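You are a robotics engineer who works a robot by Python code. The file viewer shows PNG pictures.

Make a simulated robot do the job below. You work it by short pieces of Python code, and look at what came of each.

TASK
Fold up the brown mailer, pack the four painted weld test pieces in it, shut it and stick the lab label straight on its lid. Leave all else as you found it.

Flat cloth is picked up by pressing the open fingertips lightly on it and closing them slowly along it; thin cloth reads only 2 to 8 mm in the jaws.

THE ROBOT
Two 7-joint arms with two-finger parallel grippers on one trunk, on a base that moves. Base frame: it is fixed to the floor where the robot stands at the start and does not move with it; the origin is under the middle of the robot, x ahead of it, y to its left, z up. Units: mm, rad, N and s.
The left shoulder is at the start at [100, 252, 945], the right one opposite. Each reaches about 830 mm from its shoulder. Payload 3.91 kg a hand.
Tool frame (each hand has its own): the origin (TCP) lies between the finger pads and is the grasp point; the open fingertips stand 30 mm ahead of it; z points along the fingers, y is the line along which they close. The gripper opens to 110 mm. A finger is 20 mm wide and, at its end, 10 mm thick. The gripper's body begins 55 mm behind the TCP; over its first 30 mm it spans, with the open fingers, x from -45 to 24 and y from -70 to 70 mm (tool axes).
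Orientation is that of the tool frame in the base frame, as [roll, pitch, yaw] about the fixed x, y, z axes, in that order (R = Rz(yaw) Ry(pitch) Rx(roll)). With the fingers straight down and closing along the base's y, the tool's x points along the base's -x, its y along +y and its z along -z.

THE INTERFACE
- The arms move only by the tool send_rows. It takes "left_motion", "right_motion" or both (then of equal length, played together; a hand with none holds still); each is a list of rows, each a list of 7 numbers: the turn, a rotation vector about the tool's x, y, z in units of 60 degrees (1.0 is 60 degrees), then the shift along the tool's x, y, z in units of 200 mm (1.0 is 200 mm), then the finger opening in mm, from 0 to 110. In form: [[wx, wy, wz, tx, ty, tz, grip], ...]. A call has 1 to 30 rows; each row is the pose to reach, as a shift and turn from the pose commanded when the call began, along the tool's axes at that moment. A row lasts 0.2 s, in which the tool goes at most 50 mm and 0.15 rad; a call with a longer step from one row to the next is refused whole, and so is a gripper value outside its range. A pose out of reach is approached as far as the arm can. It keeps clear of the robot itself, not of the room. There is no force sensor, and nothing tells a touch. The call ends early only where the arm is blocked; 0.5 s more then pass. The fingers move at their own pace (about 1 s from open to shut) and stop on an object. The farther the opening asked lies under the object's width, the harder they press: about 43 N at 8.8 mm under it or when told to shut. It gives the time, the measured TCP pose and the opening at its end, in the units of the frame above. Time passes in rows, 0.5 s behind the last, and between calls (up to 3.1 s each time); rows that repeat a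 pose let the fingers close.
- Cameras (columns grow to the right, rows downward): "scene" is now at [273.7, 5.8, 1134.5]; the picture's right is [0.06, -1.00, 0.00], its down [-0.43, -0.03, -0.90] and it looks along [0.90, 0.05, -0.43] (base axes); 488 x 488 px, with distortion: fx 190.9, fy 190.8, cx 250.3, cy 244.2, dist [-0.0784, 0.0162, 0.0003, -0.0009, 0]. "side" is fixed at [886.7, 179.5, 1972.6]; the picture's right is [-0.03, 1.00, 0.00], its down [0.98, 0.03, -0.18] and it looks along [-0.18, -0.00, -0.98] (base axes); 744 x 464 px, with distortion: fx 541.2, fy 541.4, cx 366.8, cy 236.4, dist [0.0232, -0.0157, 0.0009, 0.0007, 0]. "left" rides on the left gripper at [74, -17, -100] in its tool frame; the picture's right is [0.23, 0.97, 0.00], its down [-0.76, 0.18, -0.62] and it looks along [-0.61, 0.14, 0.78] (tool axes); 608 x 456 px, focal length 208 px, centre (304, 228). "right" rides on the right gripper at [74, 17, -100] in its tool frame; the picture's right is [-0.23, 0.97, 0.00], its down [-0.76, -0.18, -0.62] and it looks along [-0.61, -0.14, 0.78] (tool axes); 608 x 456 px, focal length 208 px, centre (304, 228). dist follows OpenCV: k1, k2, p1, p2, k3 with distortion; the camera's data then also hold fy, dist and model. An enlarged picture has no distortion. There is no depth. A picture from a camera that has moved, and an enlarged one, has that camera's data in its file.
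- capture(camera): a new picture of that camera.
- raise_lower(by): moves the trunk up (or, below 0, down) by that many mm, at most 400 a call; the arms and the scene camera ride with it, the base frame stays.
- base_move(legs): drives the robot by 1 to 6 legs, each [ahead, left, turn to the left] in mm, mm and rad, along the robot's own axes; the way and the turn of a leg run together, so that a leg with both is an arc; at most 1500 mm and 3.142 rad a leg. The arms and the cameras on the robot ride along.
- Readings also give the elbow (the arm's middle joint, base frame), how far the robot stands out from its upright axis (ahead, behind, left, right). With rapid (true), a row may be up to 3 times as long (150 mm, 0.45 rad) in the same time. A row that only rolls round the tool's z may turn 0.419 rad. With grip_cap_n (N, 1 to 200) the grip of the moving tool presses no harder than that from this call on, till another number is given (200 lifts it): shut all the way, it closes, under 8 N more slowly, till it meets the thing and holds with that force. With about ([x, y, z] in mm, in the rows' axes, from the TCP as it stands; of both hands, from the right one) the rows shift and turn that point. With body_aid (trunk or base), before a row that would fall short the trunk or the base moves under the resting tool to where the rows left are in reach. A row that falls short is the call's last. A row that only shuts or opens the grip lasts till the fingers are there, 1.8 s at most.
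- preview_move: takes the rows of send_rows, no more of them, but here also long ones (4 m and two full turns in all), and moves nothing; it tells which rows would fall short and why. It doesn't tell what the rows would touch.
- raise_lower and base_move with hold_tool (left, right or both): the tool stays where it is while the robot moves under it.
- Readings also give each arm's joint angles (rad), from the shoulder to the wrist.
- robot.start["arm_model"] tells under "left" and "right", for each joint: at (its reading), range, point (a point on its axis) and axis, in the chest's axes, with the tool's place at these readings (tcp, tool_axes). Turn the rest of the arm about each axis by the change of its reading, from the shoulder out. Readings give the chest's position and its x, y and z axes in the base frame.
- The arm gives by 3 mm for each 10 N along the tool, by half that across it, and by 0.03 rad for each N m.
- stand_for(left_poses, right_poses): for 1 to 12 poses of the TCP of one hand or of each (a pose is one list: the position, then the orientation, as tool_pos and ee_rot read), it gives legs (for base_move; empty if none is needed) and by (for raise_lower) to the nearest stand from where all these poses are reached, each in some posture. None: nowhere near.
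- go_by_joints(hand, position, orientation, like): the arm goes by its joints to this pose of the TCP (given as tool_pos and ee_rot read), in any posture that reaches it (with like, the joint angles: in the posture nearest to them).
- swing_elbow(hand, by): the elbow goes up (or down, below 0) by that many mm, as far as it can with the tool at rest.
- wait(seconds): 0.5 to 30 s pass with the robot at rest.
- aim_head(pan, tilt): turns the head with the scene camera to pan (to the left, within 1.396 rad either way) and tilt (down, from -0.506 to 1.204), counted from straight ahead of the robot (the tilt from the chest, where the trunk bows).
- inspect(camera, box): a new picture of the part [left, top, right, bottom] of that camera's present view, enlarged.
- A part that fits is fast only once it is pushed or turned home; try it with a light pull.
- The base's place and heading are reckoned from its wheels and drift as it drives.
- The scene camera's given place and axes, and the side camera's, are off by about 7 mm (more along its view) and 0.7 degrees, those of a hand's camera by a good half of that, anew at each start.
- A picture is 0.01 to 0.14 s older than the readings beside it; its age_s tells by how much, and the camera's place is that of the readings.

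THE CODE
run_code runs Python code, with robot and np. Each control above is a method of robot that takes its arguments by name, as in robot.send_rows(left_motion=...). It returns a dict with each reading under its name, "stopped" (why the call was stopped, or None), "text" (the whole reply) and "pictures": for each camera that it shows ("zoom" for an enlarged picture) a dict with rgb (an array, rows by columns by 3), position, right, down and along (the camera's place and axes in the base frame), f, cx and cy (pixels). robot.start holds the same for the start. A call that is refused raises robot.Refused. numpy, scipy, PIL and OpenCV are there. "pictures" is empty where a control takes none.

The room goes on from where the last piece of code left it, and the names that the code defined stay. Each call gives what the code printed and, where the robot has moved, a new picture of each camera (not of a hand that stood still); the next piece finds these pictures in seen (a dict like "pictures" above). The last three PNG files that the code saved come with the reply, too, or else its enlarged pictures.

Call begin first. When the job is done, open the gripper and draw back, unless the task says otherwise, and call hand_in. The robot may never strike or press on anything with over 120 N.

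Request:
begin()

```text
The code runs in /workdir/runs/start0.
time: 0.0
left_tool_pos: [472.8, 300.0, 1048.5]
left_ee_rot: [3.14, -0.001, 3.141]
left_finger_gap: 110.1
left_joint angles: [0.276, 2.389, 0.829, 1.66, 2.339, -1.71, 0.648]
left_elbow: [221.5, 465.2, 1174.2]
right_tool_pos: [417.3, -114.7, 1104.3]
right_ee_rot: [3.141, -0.001, 3.139]
right_finger_gap: 110.2
right_joint angles: [2.927, 0.459, -1.356, 1.592, -0.885, 2.011, -1.778]
right_elbow: [339.4, -370.8, 1145.5]
trunk travel left (down, up): [-205.0, 310.0]
robot x, y, heading: [-1.0, 4.3, 0.0]
stands out: [525.0, 324.0, 544.0, 445.0]
chest position: [83.7, 0.4, 958.6]
chest axes: [[0.7804, 0.0, -0.6253], [0.0, 1.0, 0.0], [0.6253, 0.0, 0.7804]]
head pan, tilt: [0.059, 0.447]
at 0 s; pictures: scene, right, left, side
```

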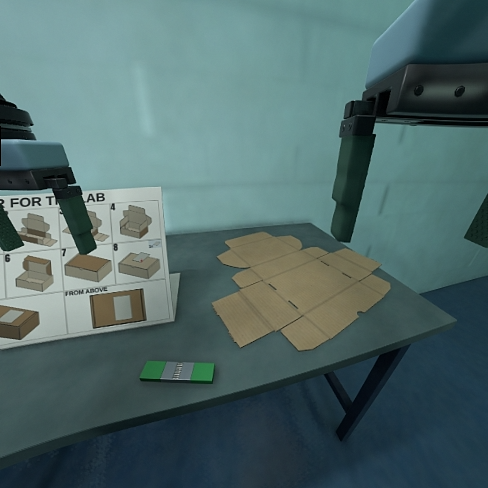

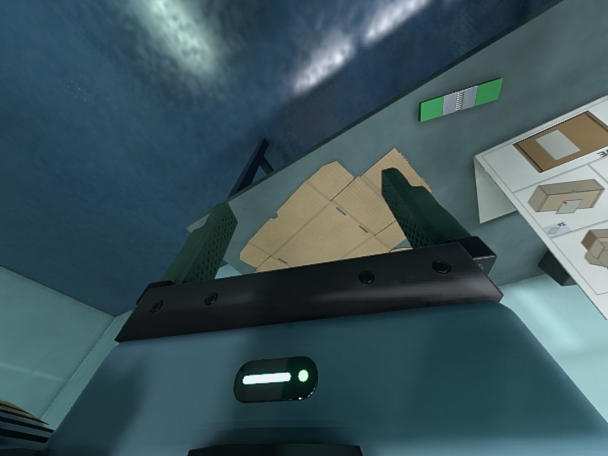

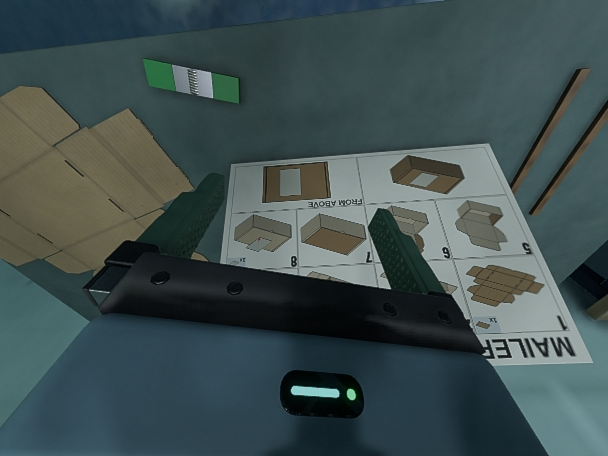

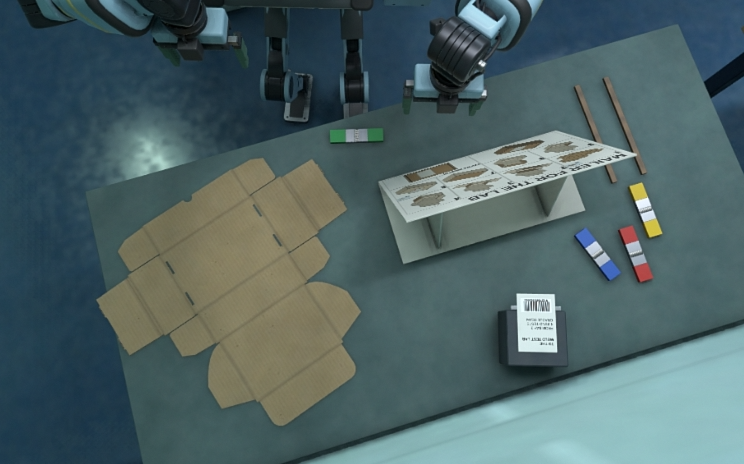

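```python
import json
print({k:v for k,v in robot.start.items() if k not in ('pictures','text')})
r=robot.inspect(camera='scene', box=[0,180,180,360])
r=robot.inspect(camera='left', box=[200,130,600,380])
r=robot.inspect(camera='side', box=[70,130,390,450])
```

```text
{'stopped': None, 'time': 0.0, 'left_tool_pos': [472.8, 300.0, 1048.5], 'left_ee_rot': [3.14, -0.001, 3.141], 'left_finger_gap': 110.1, 'left_joint angles': [0.276, 2.389, 0.829, 1.66, 2.339, -1.71, 0.648], 'left_elbow': [221.5, 465.2, 1174.2], 'right_tool_pos': [417.3, -114.7, 1104.3], 'right_ee_rot': [3.141, -0.001, 3.139], 'right_finger_gap': 110.2, 'right_joint angles': [2.927, 0.459, -1.356, 1.592, -0.885, 2.011, -1.778], 'right_elbow': [339.4, -370.8, 1145.5], 'trunk travel left (down, up)': [-205.0, 310.0], 'robot x, y, heading': [-1.0, 4.3, 0.0], 'stands out': [525.0, 324.0, 544.0, 445.0], 'chest position': [83.7, 0.4, 958.6], 'chest axes': [[0.7804, 0.0, -0.6253], [0.0, 1.0, 0.0], [0.6253, 0.0, 0.7804]], 'head pan, tilt': [0.059, 0.447], 'arm_model': {'left': {'at': [0.27541, 2.39005, 0.82816, 1.65928, 2.33874, -1.71077, 0.64682], 'range': [[-1.15192, 2.96706], [-0.40143, 2.56563], [-2.56563, 2.56563], [0.03491, 2.51327], [-2.86234, 2.86234], [-2.00713, 2.00713], [-3.00197, 3.00197]], 'point': [[20.0, 182.0, 0.0], [20.0, 252.0, 0.0], [0.2, 320.2, 70.2], [-30.7, 463.1, 254.0], [16.7, 423.4, 336.1], [127.3, 298.8, 462.1], [161.7, 298.8, 419.2]], 'axis': [[0.0, -1.0, 0.0], [0.9623, 0.0, 0.272], [0.1988, -0.6827, -0.7031], [0.8345, 0.4941, -0.2438], [-0.5294, 0.5965, -0.6032], [-0.4699, -0.7982, -0.3769], [-0.6255, -0.0001, 0.7802]], 'slides': [False, False, False, False, False, False, False], 'tcp': [246.2, 298.8, 313.9], 'tool_axes': [[-0.7802, -0.0003, -0.6255], [-0.0003, 1.0, -0.0001], [0.6255, 0.0001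, -0.7802]]}, 'right': {'at': [2.92692, 0.4592, -1.35664, 1.59139, -0.88471, 2.00992, -1.77884], 'range': [[-1.15192, 2.96706], [-0.40143, 2.56563], [-2.56563, 2.56563], [0.03491, 2.51327], [-2.86234, 2.86234], [-2.00713, 2.00713], [-3.00197, 3.00197]], 'point': [[20.0, -182.0, 0.0], [20.0, -252.0, 0.0], [39.1, -296.3, 87.4], [80.1, -373.2, 305.5], [74.0, -299.0, 376.3], [49.1, -114.2, 470.4], [83.5, -114.1, 427.5]], 'axis': [[0.0, -1.0, 0.0], [0.9771, 0.0, -0.213], [0.1909, -0.4433, 0.8758], [-0.9748, -0.1905, 0.1161], [-0.1193, 0.8849, 0.4503], [-0.7634, 0.2082, -0.6115], [0.6253, 0.0009, -0.7804]], 'slides': [False, False, False, False, False, False, False], 'tcp': [167.9, -114.0, 322.1], 'tool_axes': [[-0.7804, 0.0016, -0.6253], [0.0007, 1.0, 0.0017], [0.6253, 0.0009, -0.7804]]}}}
at 0 s; pictures: 002_zoom.png, 003_zoom.png, 004_zoom.png
```

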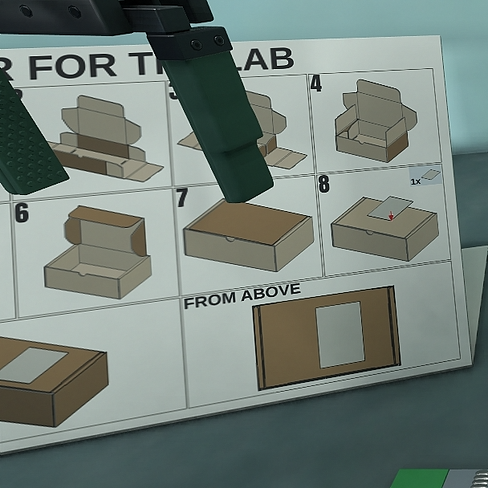

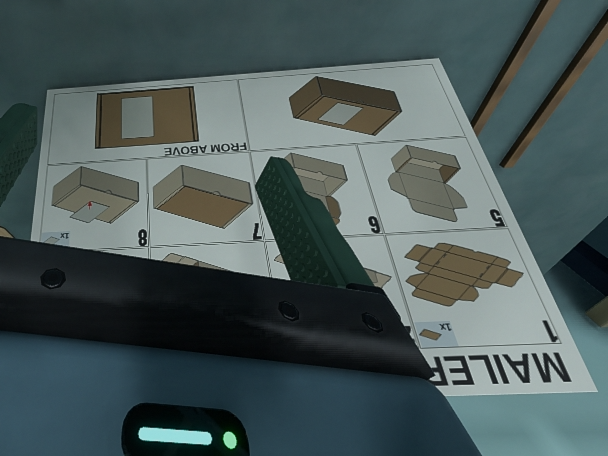

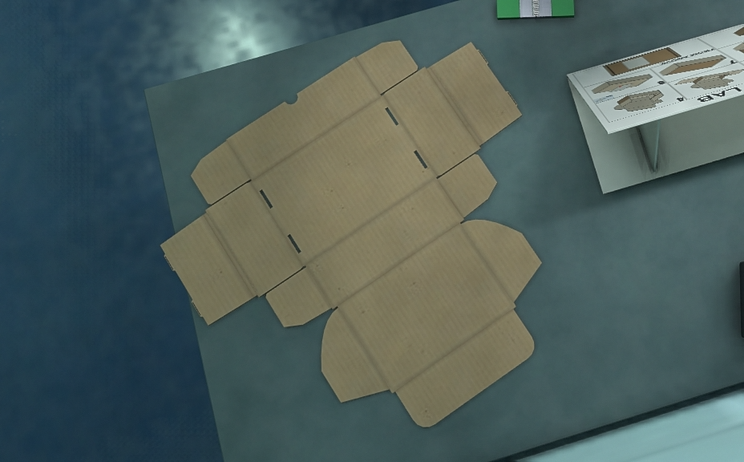

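```python
r=robot.inspect(camera='side', box=[370,110,650,290])
r=robot.inspect(camera='side', box=[470,270,610,390])
r=robot.inspect(camera='side', box=[540,60,700,300])
print(r['pictures']['zoom'].keys())
print({k:(v if k!='rgb' else v.shape) for k,v in r['pictures']['zoom'].items()})
for c,p in robot.start['pictures'].items(): print(c,{k:(v if k!='rgb' else v.shape) for k,v in p.items()})
```

```text
dict_keys(['position', 'right', 'down', 'along', 'f', 'cx', 'cy', 'age_s', 'rgb'])
{'position': array([ 886.7,  179.5, 1972.6]), 'right': array([-0.0273,  0.9996,  0.    ]), 'down': array([ 0.9838,  0.0269, -0.1771]), 'along': array([-0.177 , -0.0048, -0.9842]), 'f': 1045.6, 'cx': 9.6, 'cy': 339.4, 'age_s': 0.042, 'rgb': (462, 744, 3)}
scene {'position': array([ 273.7,    5.8, 1134.5]), 'right': array([ 0.0585, -0.9983,  0.    ]), 'down': array([-0.4307, -0.0252, -0.9022]), 'along': array([ 0.9006,  0.0528, -0.4314]), 'f': 190.9, 'cx': 250.3, 'cy': 244.2, 'fy': 190.8, 'dist': array([-0.0784,  0.0162,  0.0003, -0.0009,  0.    ]), 'model': 'radial', 'age_s': 0.015, 'rgb': (488, 488, 3)}
right {'position': array([ 342.9,  -97.2, 1204.1]), 'right': array([0.2305, 0.9731, 0.0012]), 'down': array([ 0.762 , -0.1813,  0.6216]), 'along': array([ 0.6051, -0.1424, -0.7833]), 'f': 208.5, 'cx': 304.0, 'cy': 228.0, 'age_s': 0.022, 'rgb': (456, 608, 3)}
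left {'position': array([ 398.6,  281.8, 1148.6]), 'right': array([-2.259e-01,  9.742e-01, -2.000e-04]), 'down': array([0.7616, 0.1768, 0.6234]), 'along': array([ 0.6073,  0.1407, -0.7819]), 'f': 208.5, 'cx': 304.0, 'cy': 228.0, 'age_s': 0.03, 'rgb': (456, 608, 3)}
side {'position': array([ 886.7,  179.5, 1972.6]), 'right': array([-0.0273,  0.9996,  0.    ]), 'down': array([ 0.9838,  0.0269, -0.1771]), 'along': array([-0.177 , -0.0048, -0.9842]), 'f': 541.2, 'cx': 366.8, 'cy': 236.4, 'fy': 541.4, 'dist': array([ 0.0232, -0.0157,  0.0009,  0.0007,  0.    ]), 'model': 'radial', 'age_s': 0.042, 'rgb': (464, 744, 3)}
at 0 s; pictures: 005_zoom.png, 006_zoom.png, 007_zoom.png
```

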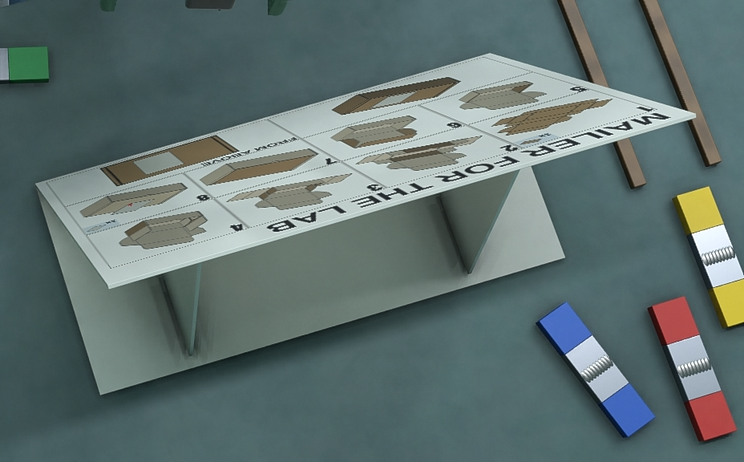

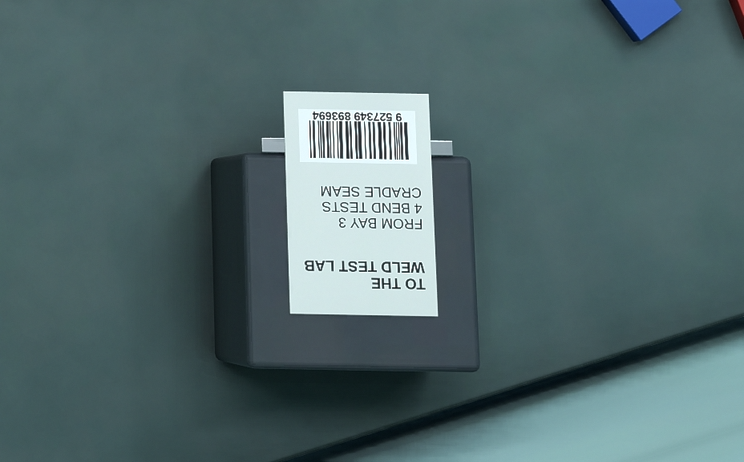

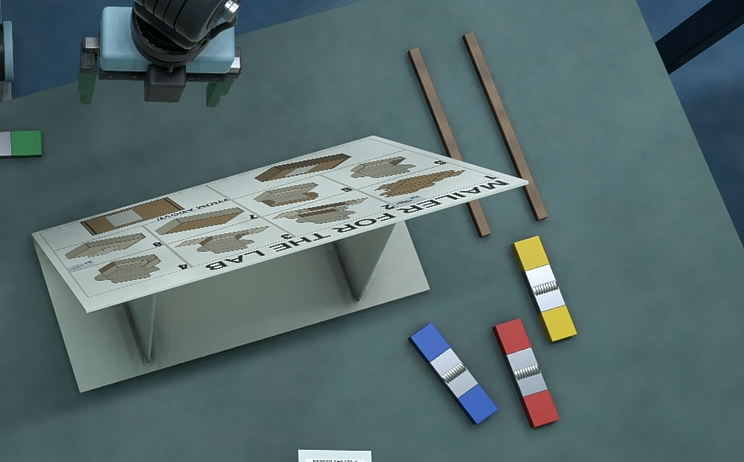

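```python
lib = r'''
import numpy as np, cv2
from scipy.spatial.transform import Rotation as Rot, Slerp
from PIL import Image
np.set_printoptions(precision=1, suppress=True, linewidth=160)
A=lambda *a: np.array(a[0] if len(a)==1 else a,dtype=float)
def unit(v): v=A(v); return v/np.linalg.norm(v)
def rpy2R(e): return Rot.from_euler('xyz',e).as_matrix()
def R2rpy(R): return Rot.from_matrix(R).as_euler('xyz')
class S: pass
'''
exec(lib)
ST=S(); ST.last=robot.start; ST.cmd={}; ST.grip={'left':110,'right':110}
def meas(h,r=None):
    r=r or ST.last
    return A(r[h+'_tool_pos']), rpy2R(r[h+'_ee_rot'])
def sync(h=None):
    for hh in ([h] if h else ['left','right']): ST.cmd[hh]=meas(hh)
sync()
def upd(r):
    if 'left_tool_pos' in r: ST.last=r
    return r
def mkR(z,y=None,x=None):
    z=unit(z)
    if y is not None:
        y=A(y); y=unit(y-z*(y@z)); x=np.cross(y,z)
    else:
        x=A(x); x=unit(x-z*(x@z)); y=np.cross(z,x)
    return np.column_stack([x,y,z])
def row(h,p,R,g):
    p0,R0=ST.cmd[h]
    w=Rot.from_matrix(R0.T@R).as_rotvec()/np.radians(60)
    t=R0.T@(A(p)-p0)/200
    return [float(v) for v in (*w,*t,g)]
def interp(p0,R0,g0,p1,R1,g1,step=40,rstep=0.12,n=None):
    d=np.linalg.norm(p1-p0); a=np.linalg.norm(Rot.from_matrix(R0.T@R1).as_rotvec())
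    n=n or max(1,int(np.ceil(d/step)),int(np.ceil(a/rstep)))
    rv=Rot.from_matrix(R0.T@R1).as_rotvec()
    return [(p0+(p1-p0)*k/n, R0@Rot.from_rotvec(rv*k/n).as_matrix(), g1) for k in range(1,n+1)]
def path(h,wps,step=40,rstep=0.12):
    p,R=ST.cmd[h]; g=ST.grip[h]; out=[]
    for w in wps:
        p1=p if w[0] is None else A(w[0]); R1=R if (len(w)<2 or w[1] is None) else w[1]; g1=g if (len(w)<3 or w[2] is None) else w[2]
        n=w[3] if len(w)>3 else None
        out+=interp(p,R,g,p1,R1,g1,step,rstep,n); p,R,g=p1,R1,g1
    return out
def report(r,hs=('left','right')):
    s=f"t={r['time']:.1f} stopped={r['stopped']}"
    for h in hs:
        p,R=meas(h,r); pc,Rc=ST.cmd[h]
        s+=f"\n  {h}: p={p} err={p-pc} rerr={np.degrees(Rot.from_matrix(R@Rc.T).as_rotvec())} gap={r[h+'_finger_gap']} q={r[h+'_joint angles']}"
    print(s)
def play(L=None,Rr=None,quiet=False,**kw):
    seq={}
    if L: seq['left']=list(L)
    if Rr: seq['right']=list(Rr)
    n=max(len(s) for s in seq.values())
    for h in seq: seq[h]+= [seq[h][-1]]*(n-len(seq[h]))
    for i in range(0,n,30):
        args={h+'_motion':[row(h,*w) for w in s[i:i+30]] for h,s in seq.items()}
        r=upd(robot.send_rows(**args,**kw))
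        for h,s in seq.items():
            w=s[i:i+30][-1]; ST.cmd[h]=(A(w[0]),w[1]); ST.grip[h]=w[2]
        if r['stopped'] or 'short' in r['text']:
            print('!!',r['text'][:900]); 
            break
    if not quiet: report(r,tuple(seq))
    return r
def go(h,*wps,step=40,rstep=0.12,**kw):
    s=path(h,wps,step,rstep)
    return play(s,None,**kw) if h=='left' else play(None,s,**kw)
def go2(wl,wr,step=40,rstep=0.12,**kw):
    return play(path('left',wl,step,rstep),path('right',wr,step,rstep),**kw)
def prev(h,*wps):
    s=path(h,wps,step=1e9,rstep=1.0)
    r=robot.preview_move(**{h+'_motion':[row(h,*w) for w in s]})
    print(r['text']); return r
def ray(pic,u,v):
    f=pic['f']; fy=pic.get('fy',f)
    if pic.get('dist') is not None:
        K=np.array([[f,0,pic['cx']],[0,fy,pic['cy']],[0,0,1]])
        x,y=cv2.undistortPointsIter(np.array([[[u,v]]],float),K,A(pic['dist']),None,None,(3,50,1e-9))[0,0]
    else: x,y=(u-pic['cx'])/f,(v-pic['cy'])/fy
    return A(pic['position']), unit(A(pic['right'])*x+A(pic['down'])*y+A(pic['along']))
def onz(pic,u,v,z):
    o,d=ray(pic,u,v); return o+d*(z-o[2])/d[2]
def proj(pic,P):
    P=np.atleast_2d(A(P))-A(pic['position'])
    c=np.c_[P@A(pic['right']),P@A(pic['down']),P@A(pic['along'])]
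    f=pic['f']; K=np.array([[f,0,pic['cx']],[0,pic.get('fy',f),pic['cy']],[0,0,1]])
    d=A(pic['dist']) if pic.get('dist') is not None else np.zeros(5)
    return cv2.projectPoints(c,np.zeros(3),np.zeros(3),K,d)[0][:,0]
def tri(*obs):
    M=np.zeros((3,3)); b=np.zeros(3); rs=[]
    for pic,u,v in obs:
        o,d=ray(pic,u,v); Q=np.eye(3)-np.outer(d,d); M+=Q; b+=Q@o; rs.append((o,Q))
    P=np.linalg.solve(M,b); return P,[round(float(np.linalg.norm(Q@(P-o))),1) for o,Q in rs]
def cap(c): return robot.capture(camera=c)['pictures'][c]
def zoom(c,box): return robot.inspect(camera=c,box=[int(b) for b in box])['pictures']['zoom']
def save(name,img): Image.fromarray(np.asarray(img).astype(np.uint8)).save(name)
DOWN=mkR([0,0,-1],y=[0,1,0])
r=go('left',([400,520,1100],DOWN))
print(r['text'])
r=upd(robot.aim_head(pan=0.45,tilt=0.5))
z=zoom('scene',[120,130,380,350])
```

```text
t=1.7 stopped=None
  left: p=[ 401.9  519.5 1101.7] err=[ 1.9 -0.5  1.7] rerr=[-0.1 -0.1  0.1] gap=110.1 q=[0.716, 2.264, 0.265, 1.386, 2.248, -1.932, 0.024]
time: 1.7
left_tool_pos: [401.9, 519.5, 1101.7]
left_ee_rot: [-3.139, 0.002, -3.14]
left_finger_gap: 110.1
left_joint angles: [0.716, 2.264, 0.265, 1.386, 2.248, -1.932, 0.024]
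left_elbow: [119.2, 501.2, 1168.2]
right_tool_pos: [417.4, -114.7, 1104.1]
right_ee_rot: [3.14, -0.001, 3.139]
right_finger_gap: 110.2
right_joint angles: [2.927, 0.459, -1.356, 1.592, -0.885, 2.009, -1.778]
right_elbow: [339.4, -370.8, 1145.5]
left joints allow a turn about the tool's z of: [2.967, -3.142]
trunk travel left (down, up): [-205.0, 310.0]
robot x, y, heading: [-1.0, 4.3, 0.0]
stands out: [462.0, 324.0, 589.0, 445.0]
chest position: [83.8, 0.5, 958.7]
chest axes: [[0.7804, -0.0001, -0.6253], [0.0, 1.0, -0.0001], [0.6253, 0.0, 0.7804]]
head pan, tilt: [0.059, 0.447]
at 3 s; pictures: scene, left, side, 010_zoom.png
```

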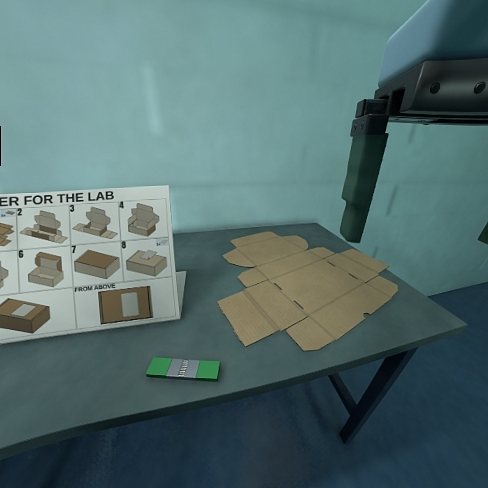

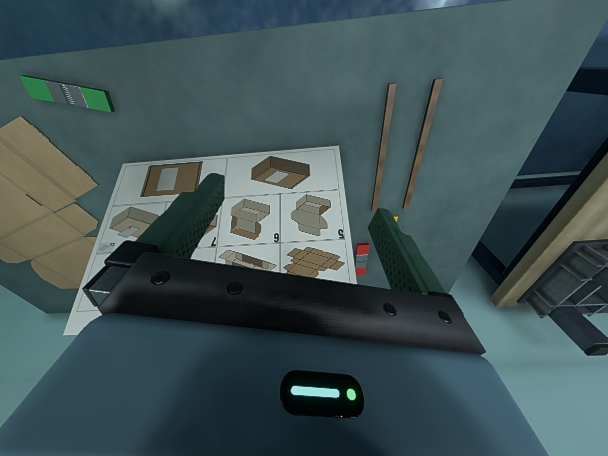

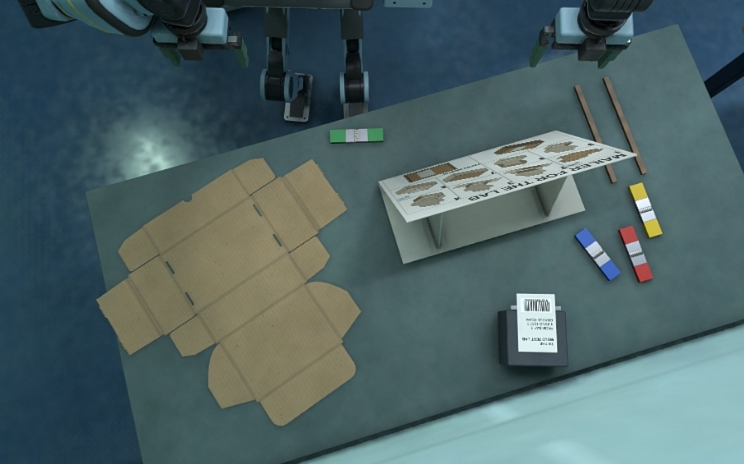

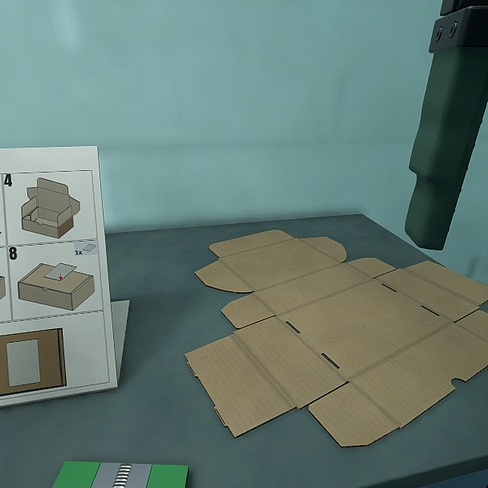

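```python
print(r['text'])
z=zoom('scene',[0,195,90,285])
z=zoom('scene',[60,195,150,285])
```

```text
time: 2.7
left_tool_pos: [401.5, 519.2, 1101.6]
left_ee_rot: [-3.141, 0.0, 3.14]
left_finger_gap: 110.1
left_joint angles: [0.717, 2.264, 0.265, 1.389, 2.246, -1.932, 0.028]
left_elbow: [119.2, 501.2, 1168.2]
right_tool_pos: [417.2, -114.7, 1104.3]
right_ee_rot: [3.141, -0.001, 3.139]
right_finger_gap: 110.2
right_joint angles: [2.927, 0.459, -1.356, 1.592, -0.885, 2.009, -1.778]
right_elbow: [339.4, -370.8, 1145.5]
trunk travel left (down, up): [-205.0, 310.0]
robot x, y, heading: [-1.0, 4.3, 0.0]
stands out: [462.0, 324.0, 589.0, 445.0]
chest position: [83.7, 0.4, 958.7]
chest axes: [[0.7805, 0.0, -0.6252], [0.0, 1.0, 0.0], [0.6252, 0.0, 0.7805]]
head pan, tilt: [0.087, 0.45]
cut short: leg 1
at 3 s; pictures: 012_zoom.png, 013_zoom.png
```

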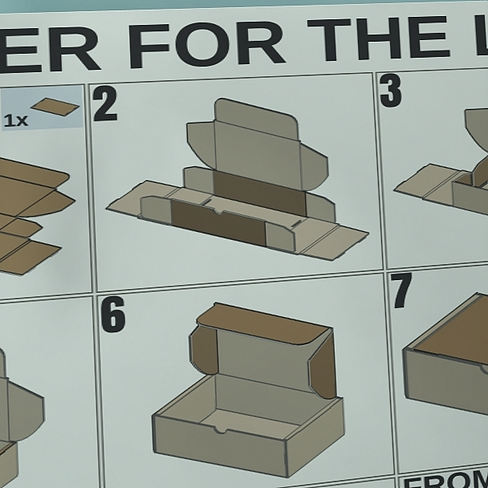

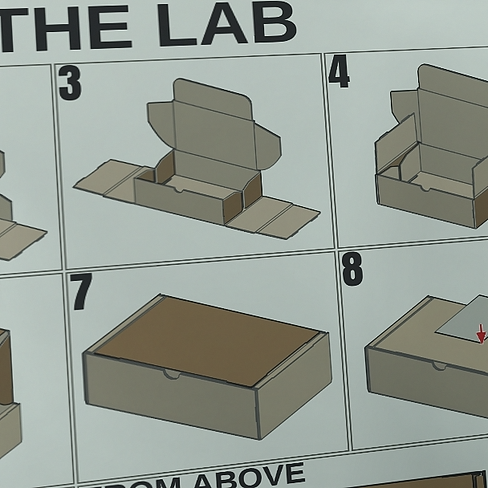

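```python
r=go('right',([430,-330,1080],DOWN))
r=upd(robot.aim_head(pan=0.6,tilt=0.5))
print(r['text'][-200:])
```

```text
!! time: 3.6
left_tool_pos: [401.6, 519.8, 1101.3]
left_ee_rot: [-3.141, 0.0, 3.14]
left_finger_gap: 110.1
left_joint angles: [0.717, 2.264, 0.264, 1.391, 2.244, -1.93, 0.028]
left_elbow: [118.4, 501.4, 1164.5]
right_tool_pos: [422.4, -172.9, 1096.5]
right_ee_rot: [3.134, 0.001, 3.141]
right_finger_gap: 110.2
right_joint angles: [2.953, 0.627, -1.422, 1.674, -0.88, 2.012, -1.885]
right_elbow: [314.9, -422.1, 1136.8]
right hand out of reach, approached as far as the arm can: row 2 (row 2: joint 1, 6 at its end (1 is at the shoulder); short by 13.0 mm and 0.0 rad)
right joints allow a turn about the tool's z of: [4.887, -1.047]
trunk travel left (down, up): [-205.0, 310.0]
robot x, y, heading: [-1.0, 4.4, 0.0]
stands out: [467.0, 324.0, 589.0, 493.0]
chest position: [83.7, 0.8, 959.1]
chest axes: [[0.7806, -0.0002, -0.625], [-0.0001, 1.0, -0.0004], [0.625, 0.0004, 0.7806]]
head pan, tilt: [0.
t=3.6 stopped=None
  right: p=[ 422.4 -172.9 1096.5] err=[ -7.6 157.1  16.5] rerr=[ 0.4 -0.1 -0. ] gap=110.2 q=[2.953, 0.627, -1.422, 1.674, -0.88, 2.012, -1.885]
[-1.0, 4.3, 0.0]
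stands out: [467.0, 324.0, 589.0, 493.0]
chest position: [83.6, 0.4, 959.1]
chest axes: [[0.7807, 0.0, -0.6249], [0.0, 1.0, 0.0], [0.6249, 0.0, 0.7807]]
head pan, tilt: [0.599, 0.501]
at 5 s; pictures: scene, right, side
```

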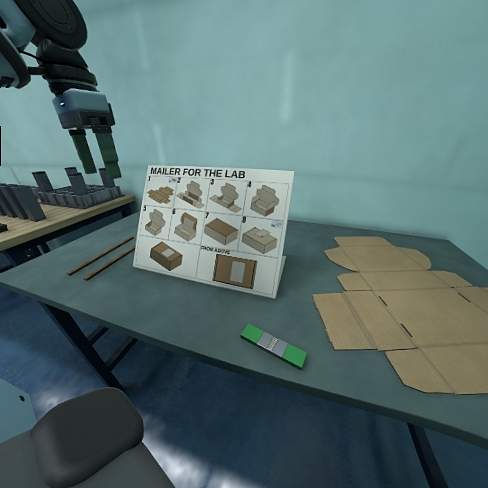

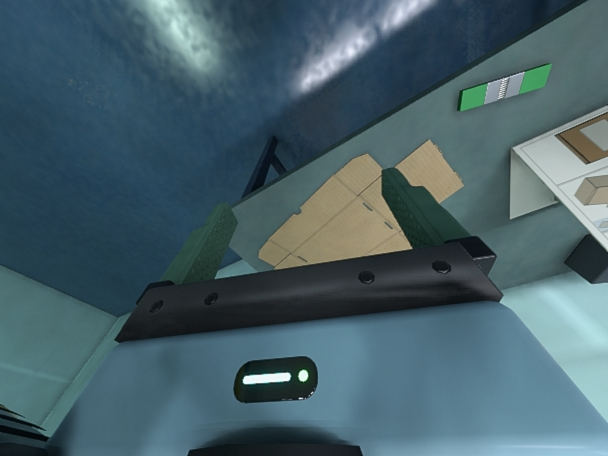

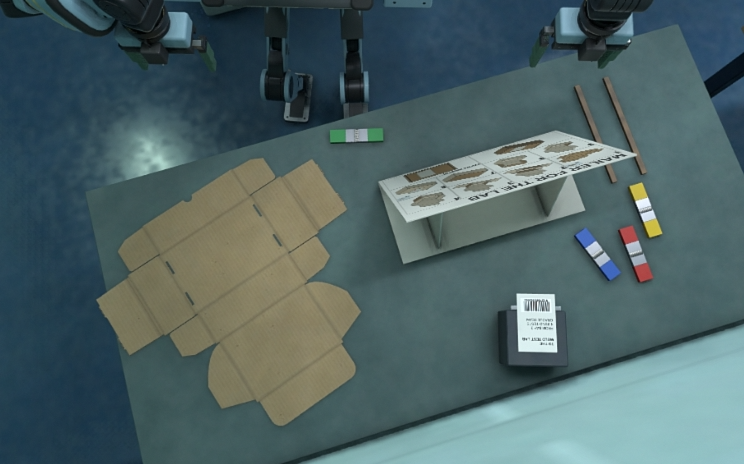

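```python
sync()
z=zoom('scene',[135,165,215,245])
z=zoom('scene',[205,170,290,255])
z=zoom('scene',[140,215,265,300])
```

```text
at 5 s; pictures: 017_zoom.png, 018_zoom.png, 019_zoom.png
```

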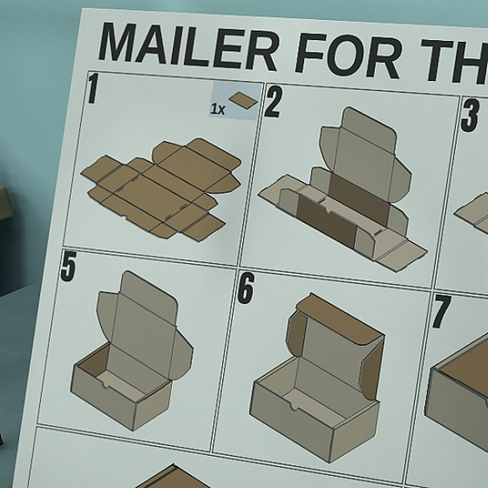

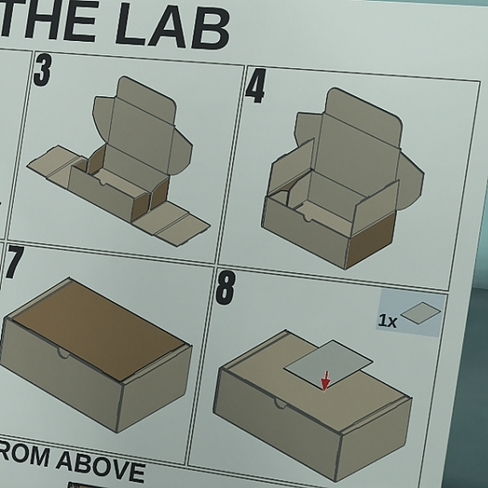

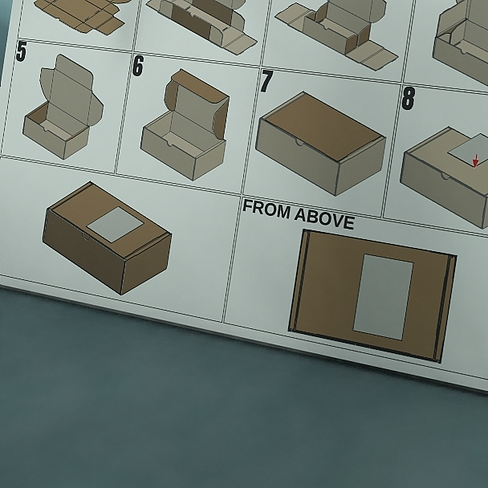

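```python
r=upd(robot.aim_head(pan=-0.2,tilt=0.65))
print(r['text'][-100:])
sc=cap('scene')
zs=zoom('scene',[150,130,400,380])
sd=zoom('side',[70,140,390,340])
sd2=zoom('side',[130,250,420,440])
```

```text
es: [[0.7807, 0.0, -0.6249], [0.0, 1.0, 0.0], [0.6249, 0.0, 0.7807]]
head pan, tilt: [-0.199, 0.649]
at 7 s; pictures: scene, side, 022_zoom.png, 023_zoom.png, 024_zoom.png
```

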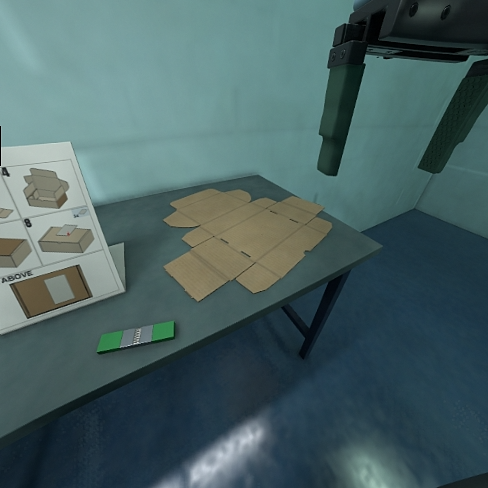

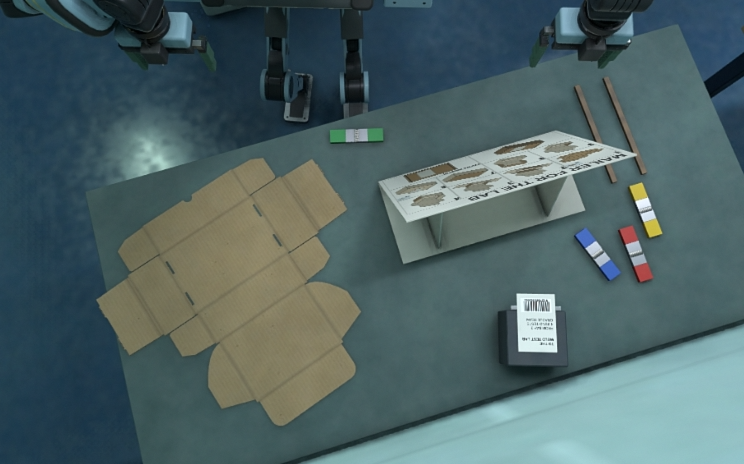

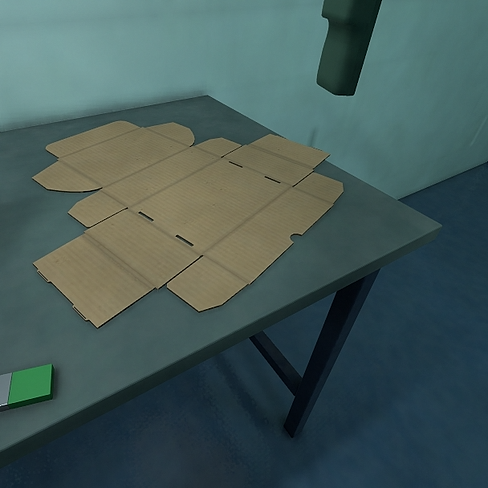

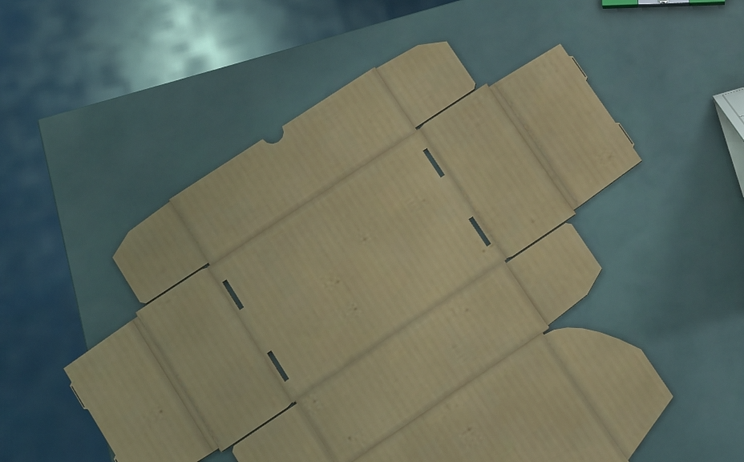

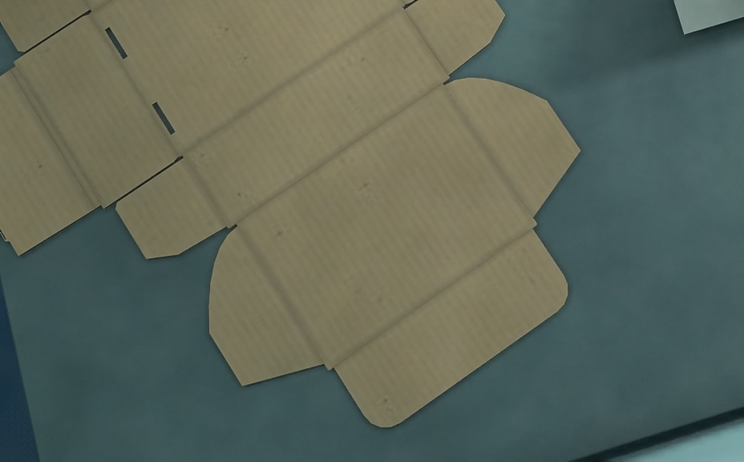

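```python
pairs=[((441,226),(39,120)),((98,328),(561,44)),((33,264),(641,160)),((200,311),(447,42)),((330,154),(64,369)),((68,211),(601,268)),((32,178),(672,396)),((185,241),(433,163)),((146,216),(479,232)),((272,180),(233,294)),((236,165),(277,366))]
for a,b in pairs:
    print(tri((zs,*a),(sd,*b)))
```

```text
(array([ 590.5, -457.4,  799.9]), [2.7, 2.7])
(array([504.4,  41.2, 803.5]), [5.4, 5.4])
(array([618.8, 123.8, 805. ]), [4.9, 4.9])
(array([504.3, -69.7, 804.7]), [5.2, 5.2])
(array([ 828.7, -405.1,  806.6]), [5.3, 5.3])
(array([724.4,  89. , 809.7]), [5.7, 5.7])
(array([841.7, 159.4, 809.4]), [5.4, 5.4])
(array([625.3, -75.3, 804.9]), [4.8, 4.8])
(array([691.7, -27.4, 806.9]), [5.1, 5.1])
(array([ 755.3, -254.3,  806.8]), [4.8, 4.8])
(array([ 821.5, -208.2,  806.5]), [5.6, 5.6])
at 7 s; pictures: none, as the robot has not moved
```

```python
Z=805
sl=[onz(sd,*p,Z) for p in [(433,163),(479,232),(233,294),(277,366)]]
c=np.mean(sl,0); ex=unit((sl[2]+sl[3])-(sl[0]+sl[1])); ey=np.cross([0,0,1],ex)
print(c,ex*100,ey*100,np.degrees(np.arctan2(ey[1],ey[0])))
def rectify(pic,c,ex,ey,xr,yr,s=2):
    xs=np.arange(xr[0],xr[1],1/s); ys=np.arange(yr[1],yr[0],-1/s)
    X,Y=np.meshgrid(xs,ys); P=c+X[...,None]*ex+Y[...,None]*ey
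    P=P.reshape(-1,3)-A(pic['position'])
    x=P@A(pic['right']); y=P@A(pic['down']); zz=P@A(pic['along']); x=x/zz; y=y/zz
    if pic.get('dist') is not None:
        k1,k2,p1,p2,k3=pic['dist']; r2=x*x+y*y; k=1+k1*r2+k2*r2*r2
        x,y=x*k+2*p1*x*y+p2*(r2+2*x*x), y*k+p1*(r2+2*y*y)+2*p2*x*y
    u=(x*pic['f']+pic['cx']).reshape(X.shape).astype(np.float32); v=(y*pic.get('fy',pic['f'])+pic['cy']).reshape(X.shape).astype(np.float32)
    u[zz.reshape(X.shape)<0]=-1
    return cv2.remap(pic['rgb'],u,v,cv2.INTER_CUBIC)
def grid(img,xr,yr,s,st=50):
    img=img.copy()
    for x in range(int(np.ceil(xr[0]/st))*st,xr[1],st):
        u=int((x-xr[0])*s); cv2.line(img,(u,0),(u,8),(255,255,0),1); cv2.putText(img,str(x),(u-10,20),0,0.35,(255,255,0))
        for y in range(int(np.ceil(yr[0]/st))*st,yr[1],st):
            v=int((yr[1]-y)*s); cv2.drawMarker(img,(u,v),(255,0,0),0,5)
    for y in range(int(np.ceil(yr[0]/st))*st,yr[1],st):
        v=int((yr[1]-y)*s); cv2.line(img,(0,v),(8,v),(255,255,0),1); cv2.putText(img,str(y),(10,v+4),0,0.35,(255,255,0))
    return img
sd3=zoom('side',[80,140,380,440])
xr=(-300,300); yr=(-180,400)
save('rect.png',grid(rectify(sd3,c,ex,ey,xr,yr,2),xr,yr,2))
for name,p in dict(tc1=(87,192),tc2=(676,25),tl=(144,462),tb1=(285,462),tb2=(742,319),tr=(742,184)).items(): print(name,onz(robot.start['pictures']['side'],*p,801))
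```

```text
[ 723.8 -136.5  805. ] [ 58.9 -80.8   0. ] [80.8 58.9 -0. ] 36.06465756072073
tc1 [ 592.5 -450.9  801. ]
tc2 [151.9 885.  801. ]
tl [1154.  -266.8  801. ]
tb1 [1147.1   19.8  801. ]
tb2 [831.8 974.3 801. ]
tr [ 534.6 1002.7  801. ]
at 7 s; pictures: rect.png
```

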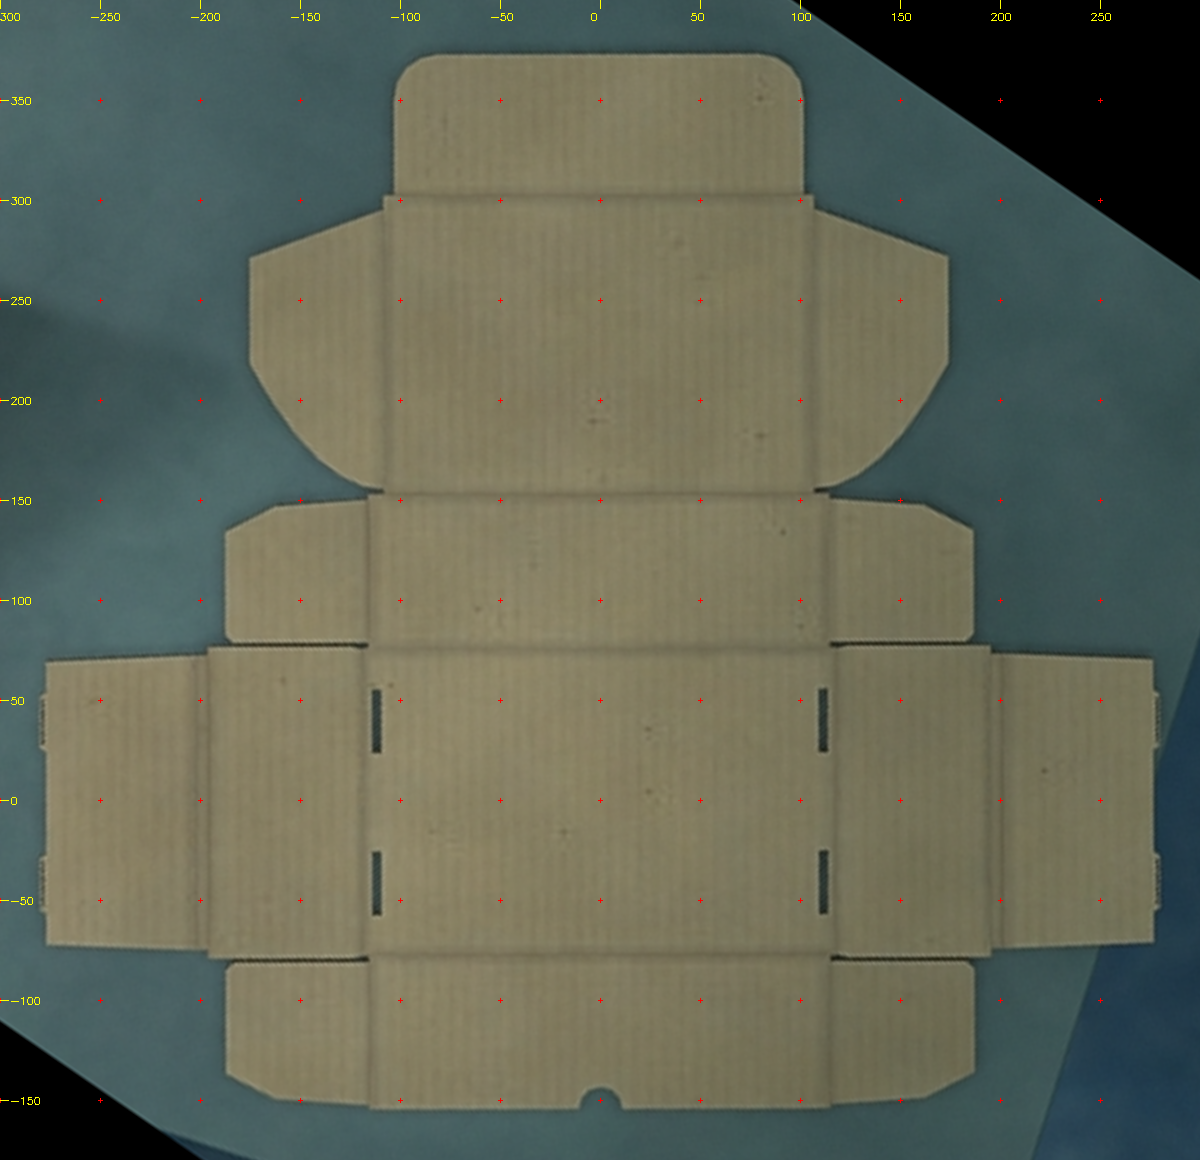

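```python
import time
z=zoom('side',[100,0,420,160])
z=zoom('scene',[150,240,250,320])
AM=robot.start['arm_model']
def fk_chest(h,q,allj=False):
    m=AM[h]; Rr=np.eye(3); t=np.zeros(3); pts=[]; axs=[]
    for i in range(7):
        a=unit(m['axis'][i]); p=A(m['point'][i])
        pts.append(Rr@p+t); axs.append(Rr@a)
        Ri=Rot.from_rotvec(a*(q[i]-m['at'][i])).as_matrix()
        t=t+Rr@(p-Ri@p); Rr=Rr@Ri
    P=Rr@A(m['tcp'])+t; R=Rr@A(m['tool_axes']).T
    return (P,R,np.array(pts),np.array(axs)) if allj else (P,R)
def chest(r=None):
    r=r or ST.last
    return A(r['chest position']), A(r['chest axes']).T
def fk(h,q,ch=None):
    c,C=ch or chest(); P,R=fk_chest(h,q); return c+C@P, C@R
for h in ['left','right']:
    P,R=fk(h,ST.last[h+'_joint angles']); print(P,meas(h)[0],np.degrees(Rot.from_matrix(R@meas(h)[1].T).as_rotvec()))
    P,R,pts,axs=fk_chest(h,np.zeros(7),True); print(P,'\n',R,'\n',pts,'\n',axs)
```

```text
[ 400.6  519.1 1101.9] [ 401.5  519.2 1101.6] [0.1 0.  0.1]
[  20.1  252.1 -830. ] 
 [[-1. -0. -0.]
 [-0.  1.  0.]
 [ 0.  0. -1.]] 
 [[  20.   182.     0. ]
 [  20.   252.     0. ]
 [  20.   252.   -99.9]
 [  50.   252.  -332.8]
 [  20.   252.1 -431.1]
 [  20.   252.1 -640. ]
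 [  20.   252.1 -695. ]] 
 [[ 0. -1.  0.]
 [ 1.  0.  0.]
 [ 0. -0.  1.]
 [ 0. -1. -0.]
 [-0. -0.  1.]
 [ 0. -1. -0.]
 [ 0. -0.  1.]]
[ 420.2 -173.2 1096.8] [ 422.3 -173.  1096.6] [-0.1 -0.  -0.1]
[  20.  -252.1 -829.9] 
 [[-1. -0.  0.]
 [-0.  1. -0.]
 [-0. -0. -1.]] 
 [[  20.  -182.     0. ]
 [  20.  -252.     0. ]
 [  20.  -252.1  -99.8]
 [  50.1 -252.1 -332.8]
 [  20.1 -252.1 -431. ]
 [  20.1 -252.1 -639.9]
 [  20.  -252.1 -694.9]] 
 [[ 0. -1.  0.]
 [-1.  0. -0.]
 [ 0. -0. -1.]
 [ 0. -1.  0.]
 [ 0. -0. -1.]
 [ 0. -1.  0.]
 [ 0. -0. -1.]]
at 7 s; pictures: 027_zoom.png, 028_zoom.png
```

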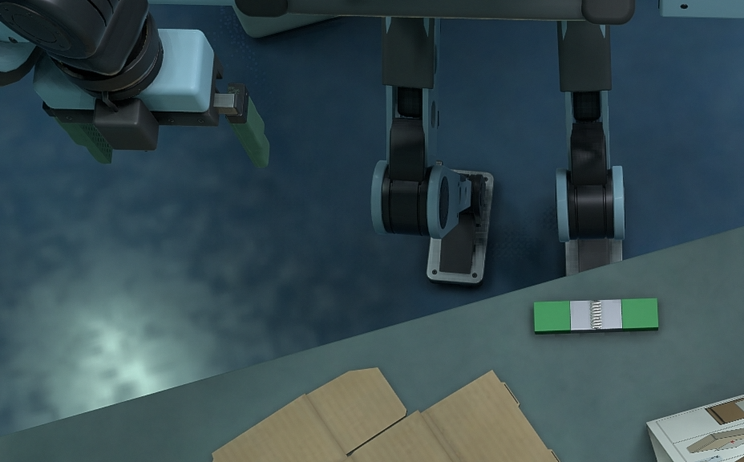

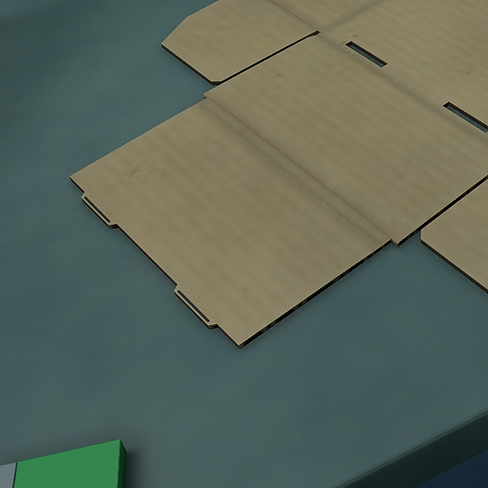

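```python
def info(r):
    print({k:r[k] for k in ['chest position','chest axes','stands out','robot x, y, heading','trunk travel left (down, up)','left_tool_pos','right_tool_pos','left_joint angles','right_joint angles','head pan, tilt','stopped']}, r['text'].split('head pan, tilt')[-1][16:])
for k in range(3):
    r=upd(robot.raise_lower(by=100)); info(r)
sync()
```

```text
{'chest position': [64.5, -0.9, 1054.6], 'chest axes': [[0.8353, 0.0, -0.5498], [0.0, 1.0, 0.0], [0.5498, 0.0, 0.8353]], 'stands out': [469.0, 315.0, 593.0, 485.0], 'robot x, y, heading': [-1.0, 4.3, 0.0], 'trunk travel left (down, up)': [-305.0, 210.0], 'left_tool_pos': [400.2, 518.7, 1198.7], 'right_tool_pos': [421.0, -172.4, 1195.4], 'left_joint angles': [0.494, 2.21, 0.452, 1.325, 2.164, -1.991, 0.063], 'right_joint angles': [2.869, 0.599, -1.47, 1.6, -0.908, 2.009, -1.951], 'head pan, tilt': [-0.199, 0.649], 'stopped': None} ]
{'chest position': [45.5, -0.2, 1148.3], 'chest axes': [[0.8941, 0.0, -0.4479], [0.0, 1.0, 0.0], [0.4479, 0.0, 0.8941]], 'stands out': [472.0, 290.0, 590.0, 476.0], 'robot x, y, heading': [-0.9, 4.3, 0.0], 'trunk travel left (down, up)': [-405.0, 110.0], 'left_tool_pos': [400.5, 518.5, 1298.6], 'right_tool_pos': [421.9, -173.7, 1295.1], 'left_joint angles': [0.29, 2.232, 0.517, 1.248, 2.152, -1.998, 0.042], 'right_joint angles': [2.754, 0.572, -1.497, 1.525, -0.93, 2.018, -2.011], 'head pan, tilt': [-0.199, 0.649], 'stopped': None} ]
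{'chest position': [-7.9, -0.5, 1255.4], 'chest axes': [[0.9864, 0.0, -0.1645], [0.0, 1.0, 0.0], [0.1645, 0.0, 0.9864]], 'stands out': [475.0, 280.0, 589.0, 458.0], 'robot x, y, heading': [-1.0, 4.3, 0.0], 'trunk travel left (down, up)': [-505.0, 10.0], 'left_tool_pos': [403.4, 519.3, 1395.4], 'right_tool_pos': [424.2, -173.9, 1392.2], 'left_joint angles': [-0.209, 2.316, 0.562, 1.079, 2.173, -1.93, -0.03], 'right_joint angles': [2.388, 0.511, -1.529, 1.375, -1.038, 2.004, -2.14], 'head pan, tilt': [-0.199, 0.649], 'stopped': None} ]
at 12 s; pictures: scene, right, left, side
```

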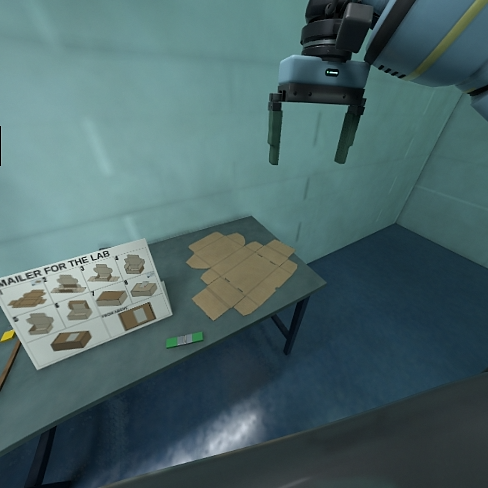

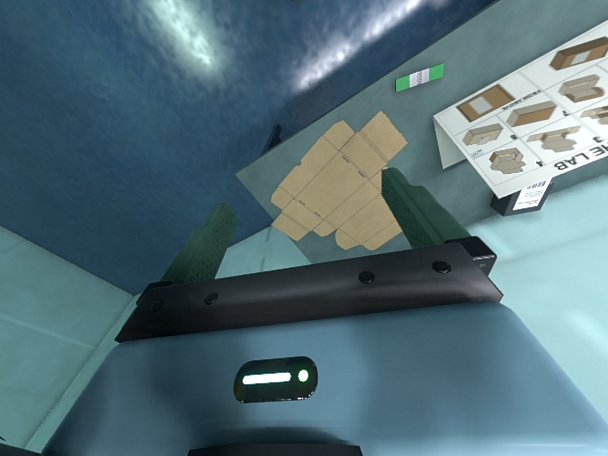

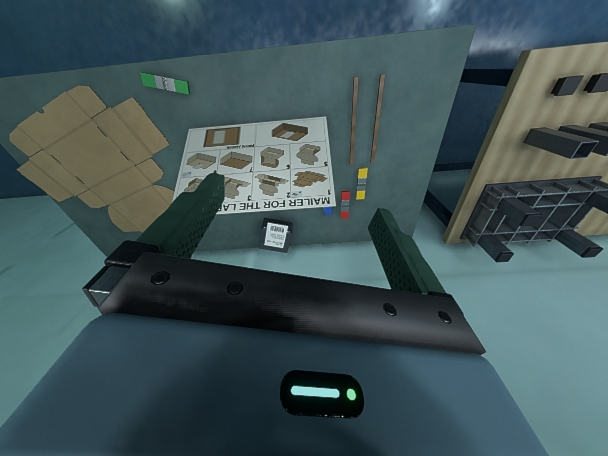

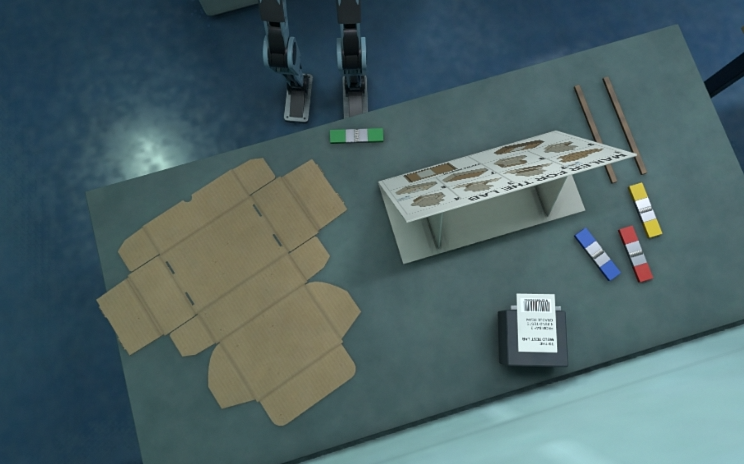

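```python
side0=cap('side'); save('side0.png',side0['rgb'])
c1=onz(side0,87,192,801); c2=onz(side0,676,25,801)
WX=unit(c1-c2); WY=np.cross([0,0,1],WX); W0=A(c1[0],c1[1],0)
print(WX*1000,WY*1000,np.degrees(np.arctan2(WY[1],WY[0])))
xr=(-1450,100); yr=(-150,800)
save('rect.png',grid(rectify(side0,W0+[0,0,801],WX,WY,xr,yr,0.9),xr,yr,0.9,100))
LO={h:np.array(AM[h]['range'])[:,0] for h in AM}; HI={h:np.array(AM[h]['range'])[:,1] for h in AM}
def rodr(a,t):
    K=np.array([[0,-a[2],a[1]],[a[2],0,-a[0]],[-a[1],a[0],0]]); return np.eye(3)+np.sin(t)*K+(1-np.cos(t))*K@K
Z0={}
for h in AM:
    P,R,pts,axs=fk_chest(h,np.zeros(7),True); Z0[h]=(P,R,pts,axs)
def fkc(h,q):
    P0,R0,p0,a0=Z0[h]; Rr=np.eye(3); t=np.zeros(3); pts=np.zeros((7,3)); axs=np.zeros((7,3))
    for i in range(7):
        pts[i]=Rr@p0[i]+t; axs[i]=Rr@a0[i]; Ri=rodr(a0[i],q[i]); t=t+Rr@(p0[i]-Ri@p0[i]); Rr=Rr@Ri
    return Rr@P0+t,Rr@R0,pts,axs
def logR(R):
    return cv2.Rodrigues(R)[0][:,0]
def ikc(h,P,R,q0,it=60,center=0.1):
    q=np.clip(A(q0),LO[h],HI[h]); mid=(LO[h]+HI[h])/2; half=(HI[h]-LO[h])/2
    for k in range(it):
        p,Rq,pts,axs=fkc(h,q)
        e=np.r_[(P-p)/300,logR(R@Rq.T)]
        J=np.vstack([np.cross(axs,p-pts).T/300,axs.T])
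        Ji=J.T@np.linalg.inv(J@J.T+1e-3*np.eye(6))
        u=(q-mid)/half; g=-u**5/half*center*(k<it-10)
        dq=Ji@e+(np.eye(7)-Ji@J)@g
        m=np.abs(dq).max()
        if m>0.4: dq*=0.4/m
        q=np.clip(q+dq,LO[h],HI[h])
        if m<1e-4: break
    p,Rq,_,_=fkc(h,q)
    return q,np.linalg.norm(P-p)+300*np.linalg.norm(logR(R@Rq.T))
print(fkc('left',ST.last['left_joint angles'])[0],fk_chest('left',ST.last['left_joint angles'])[0])
```

```text
[ 313.2 -949.7    0. ] [949.7 313.2  -0. ] 18.251488207252383
[381.8 518.8 206.5] [381.8 518.8 206.5]
at 12 s; pictures: side0.png, rect.png
```

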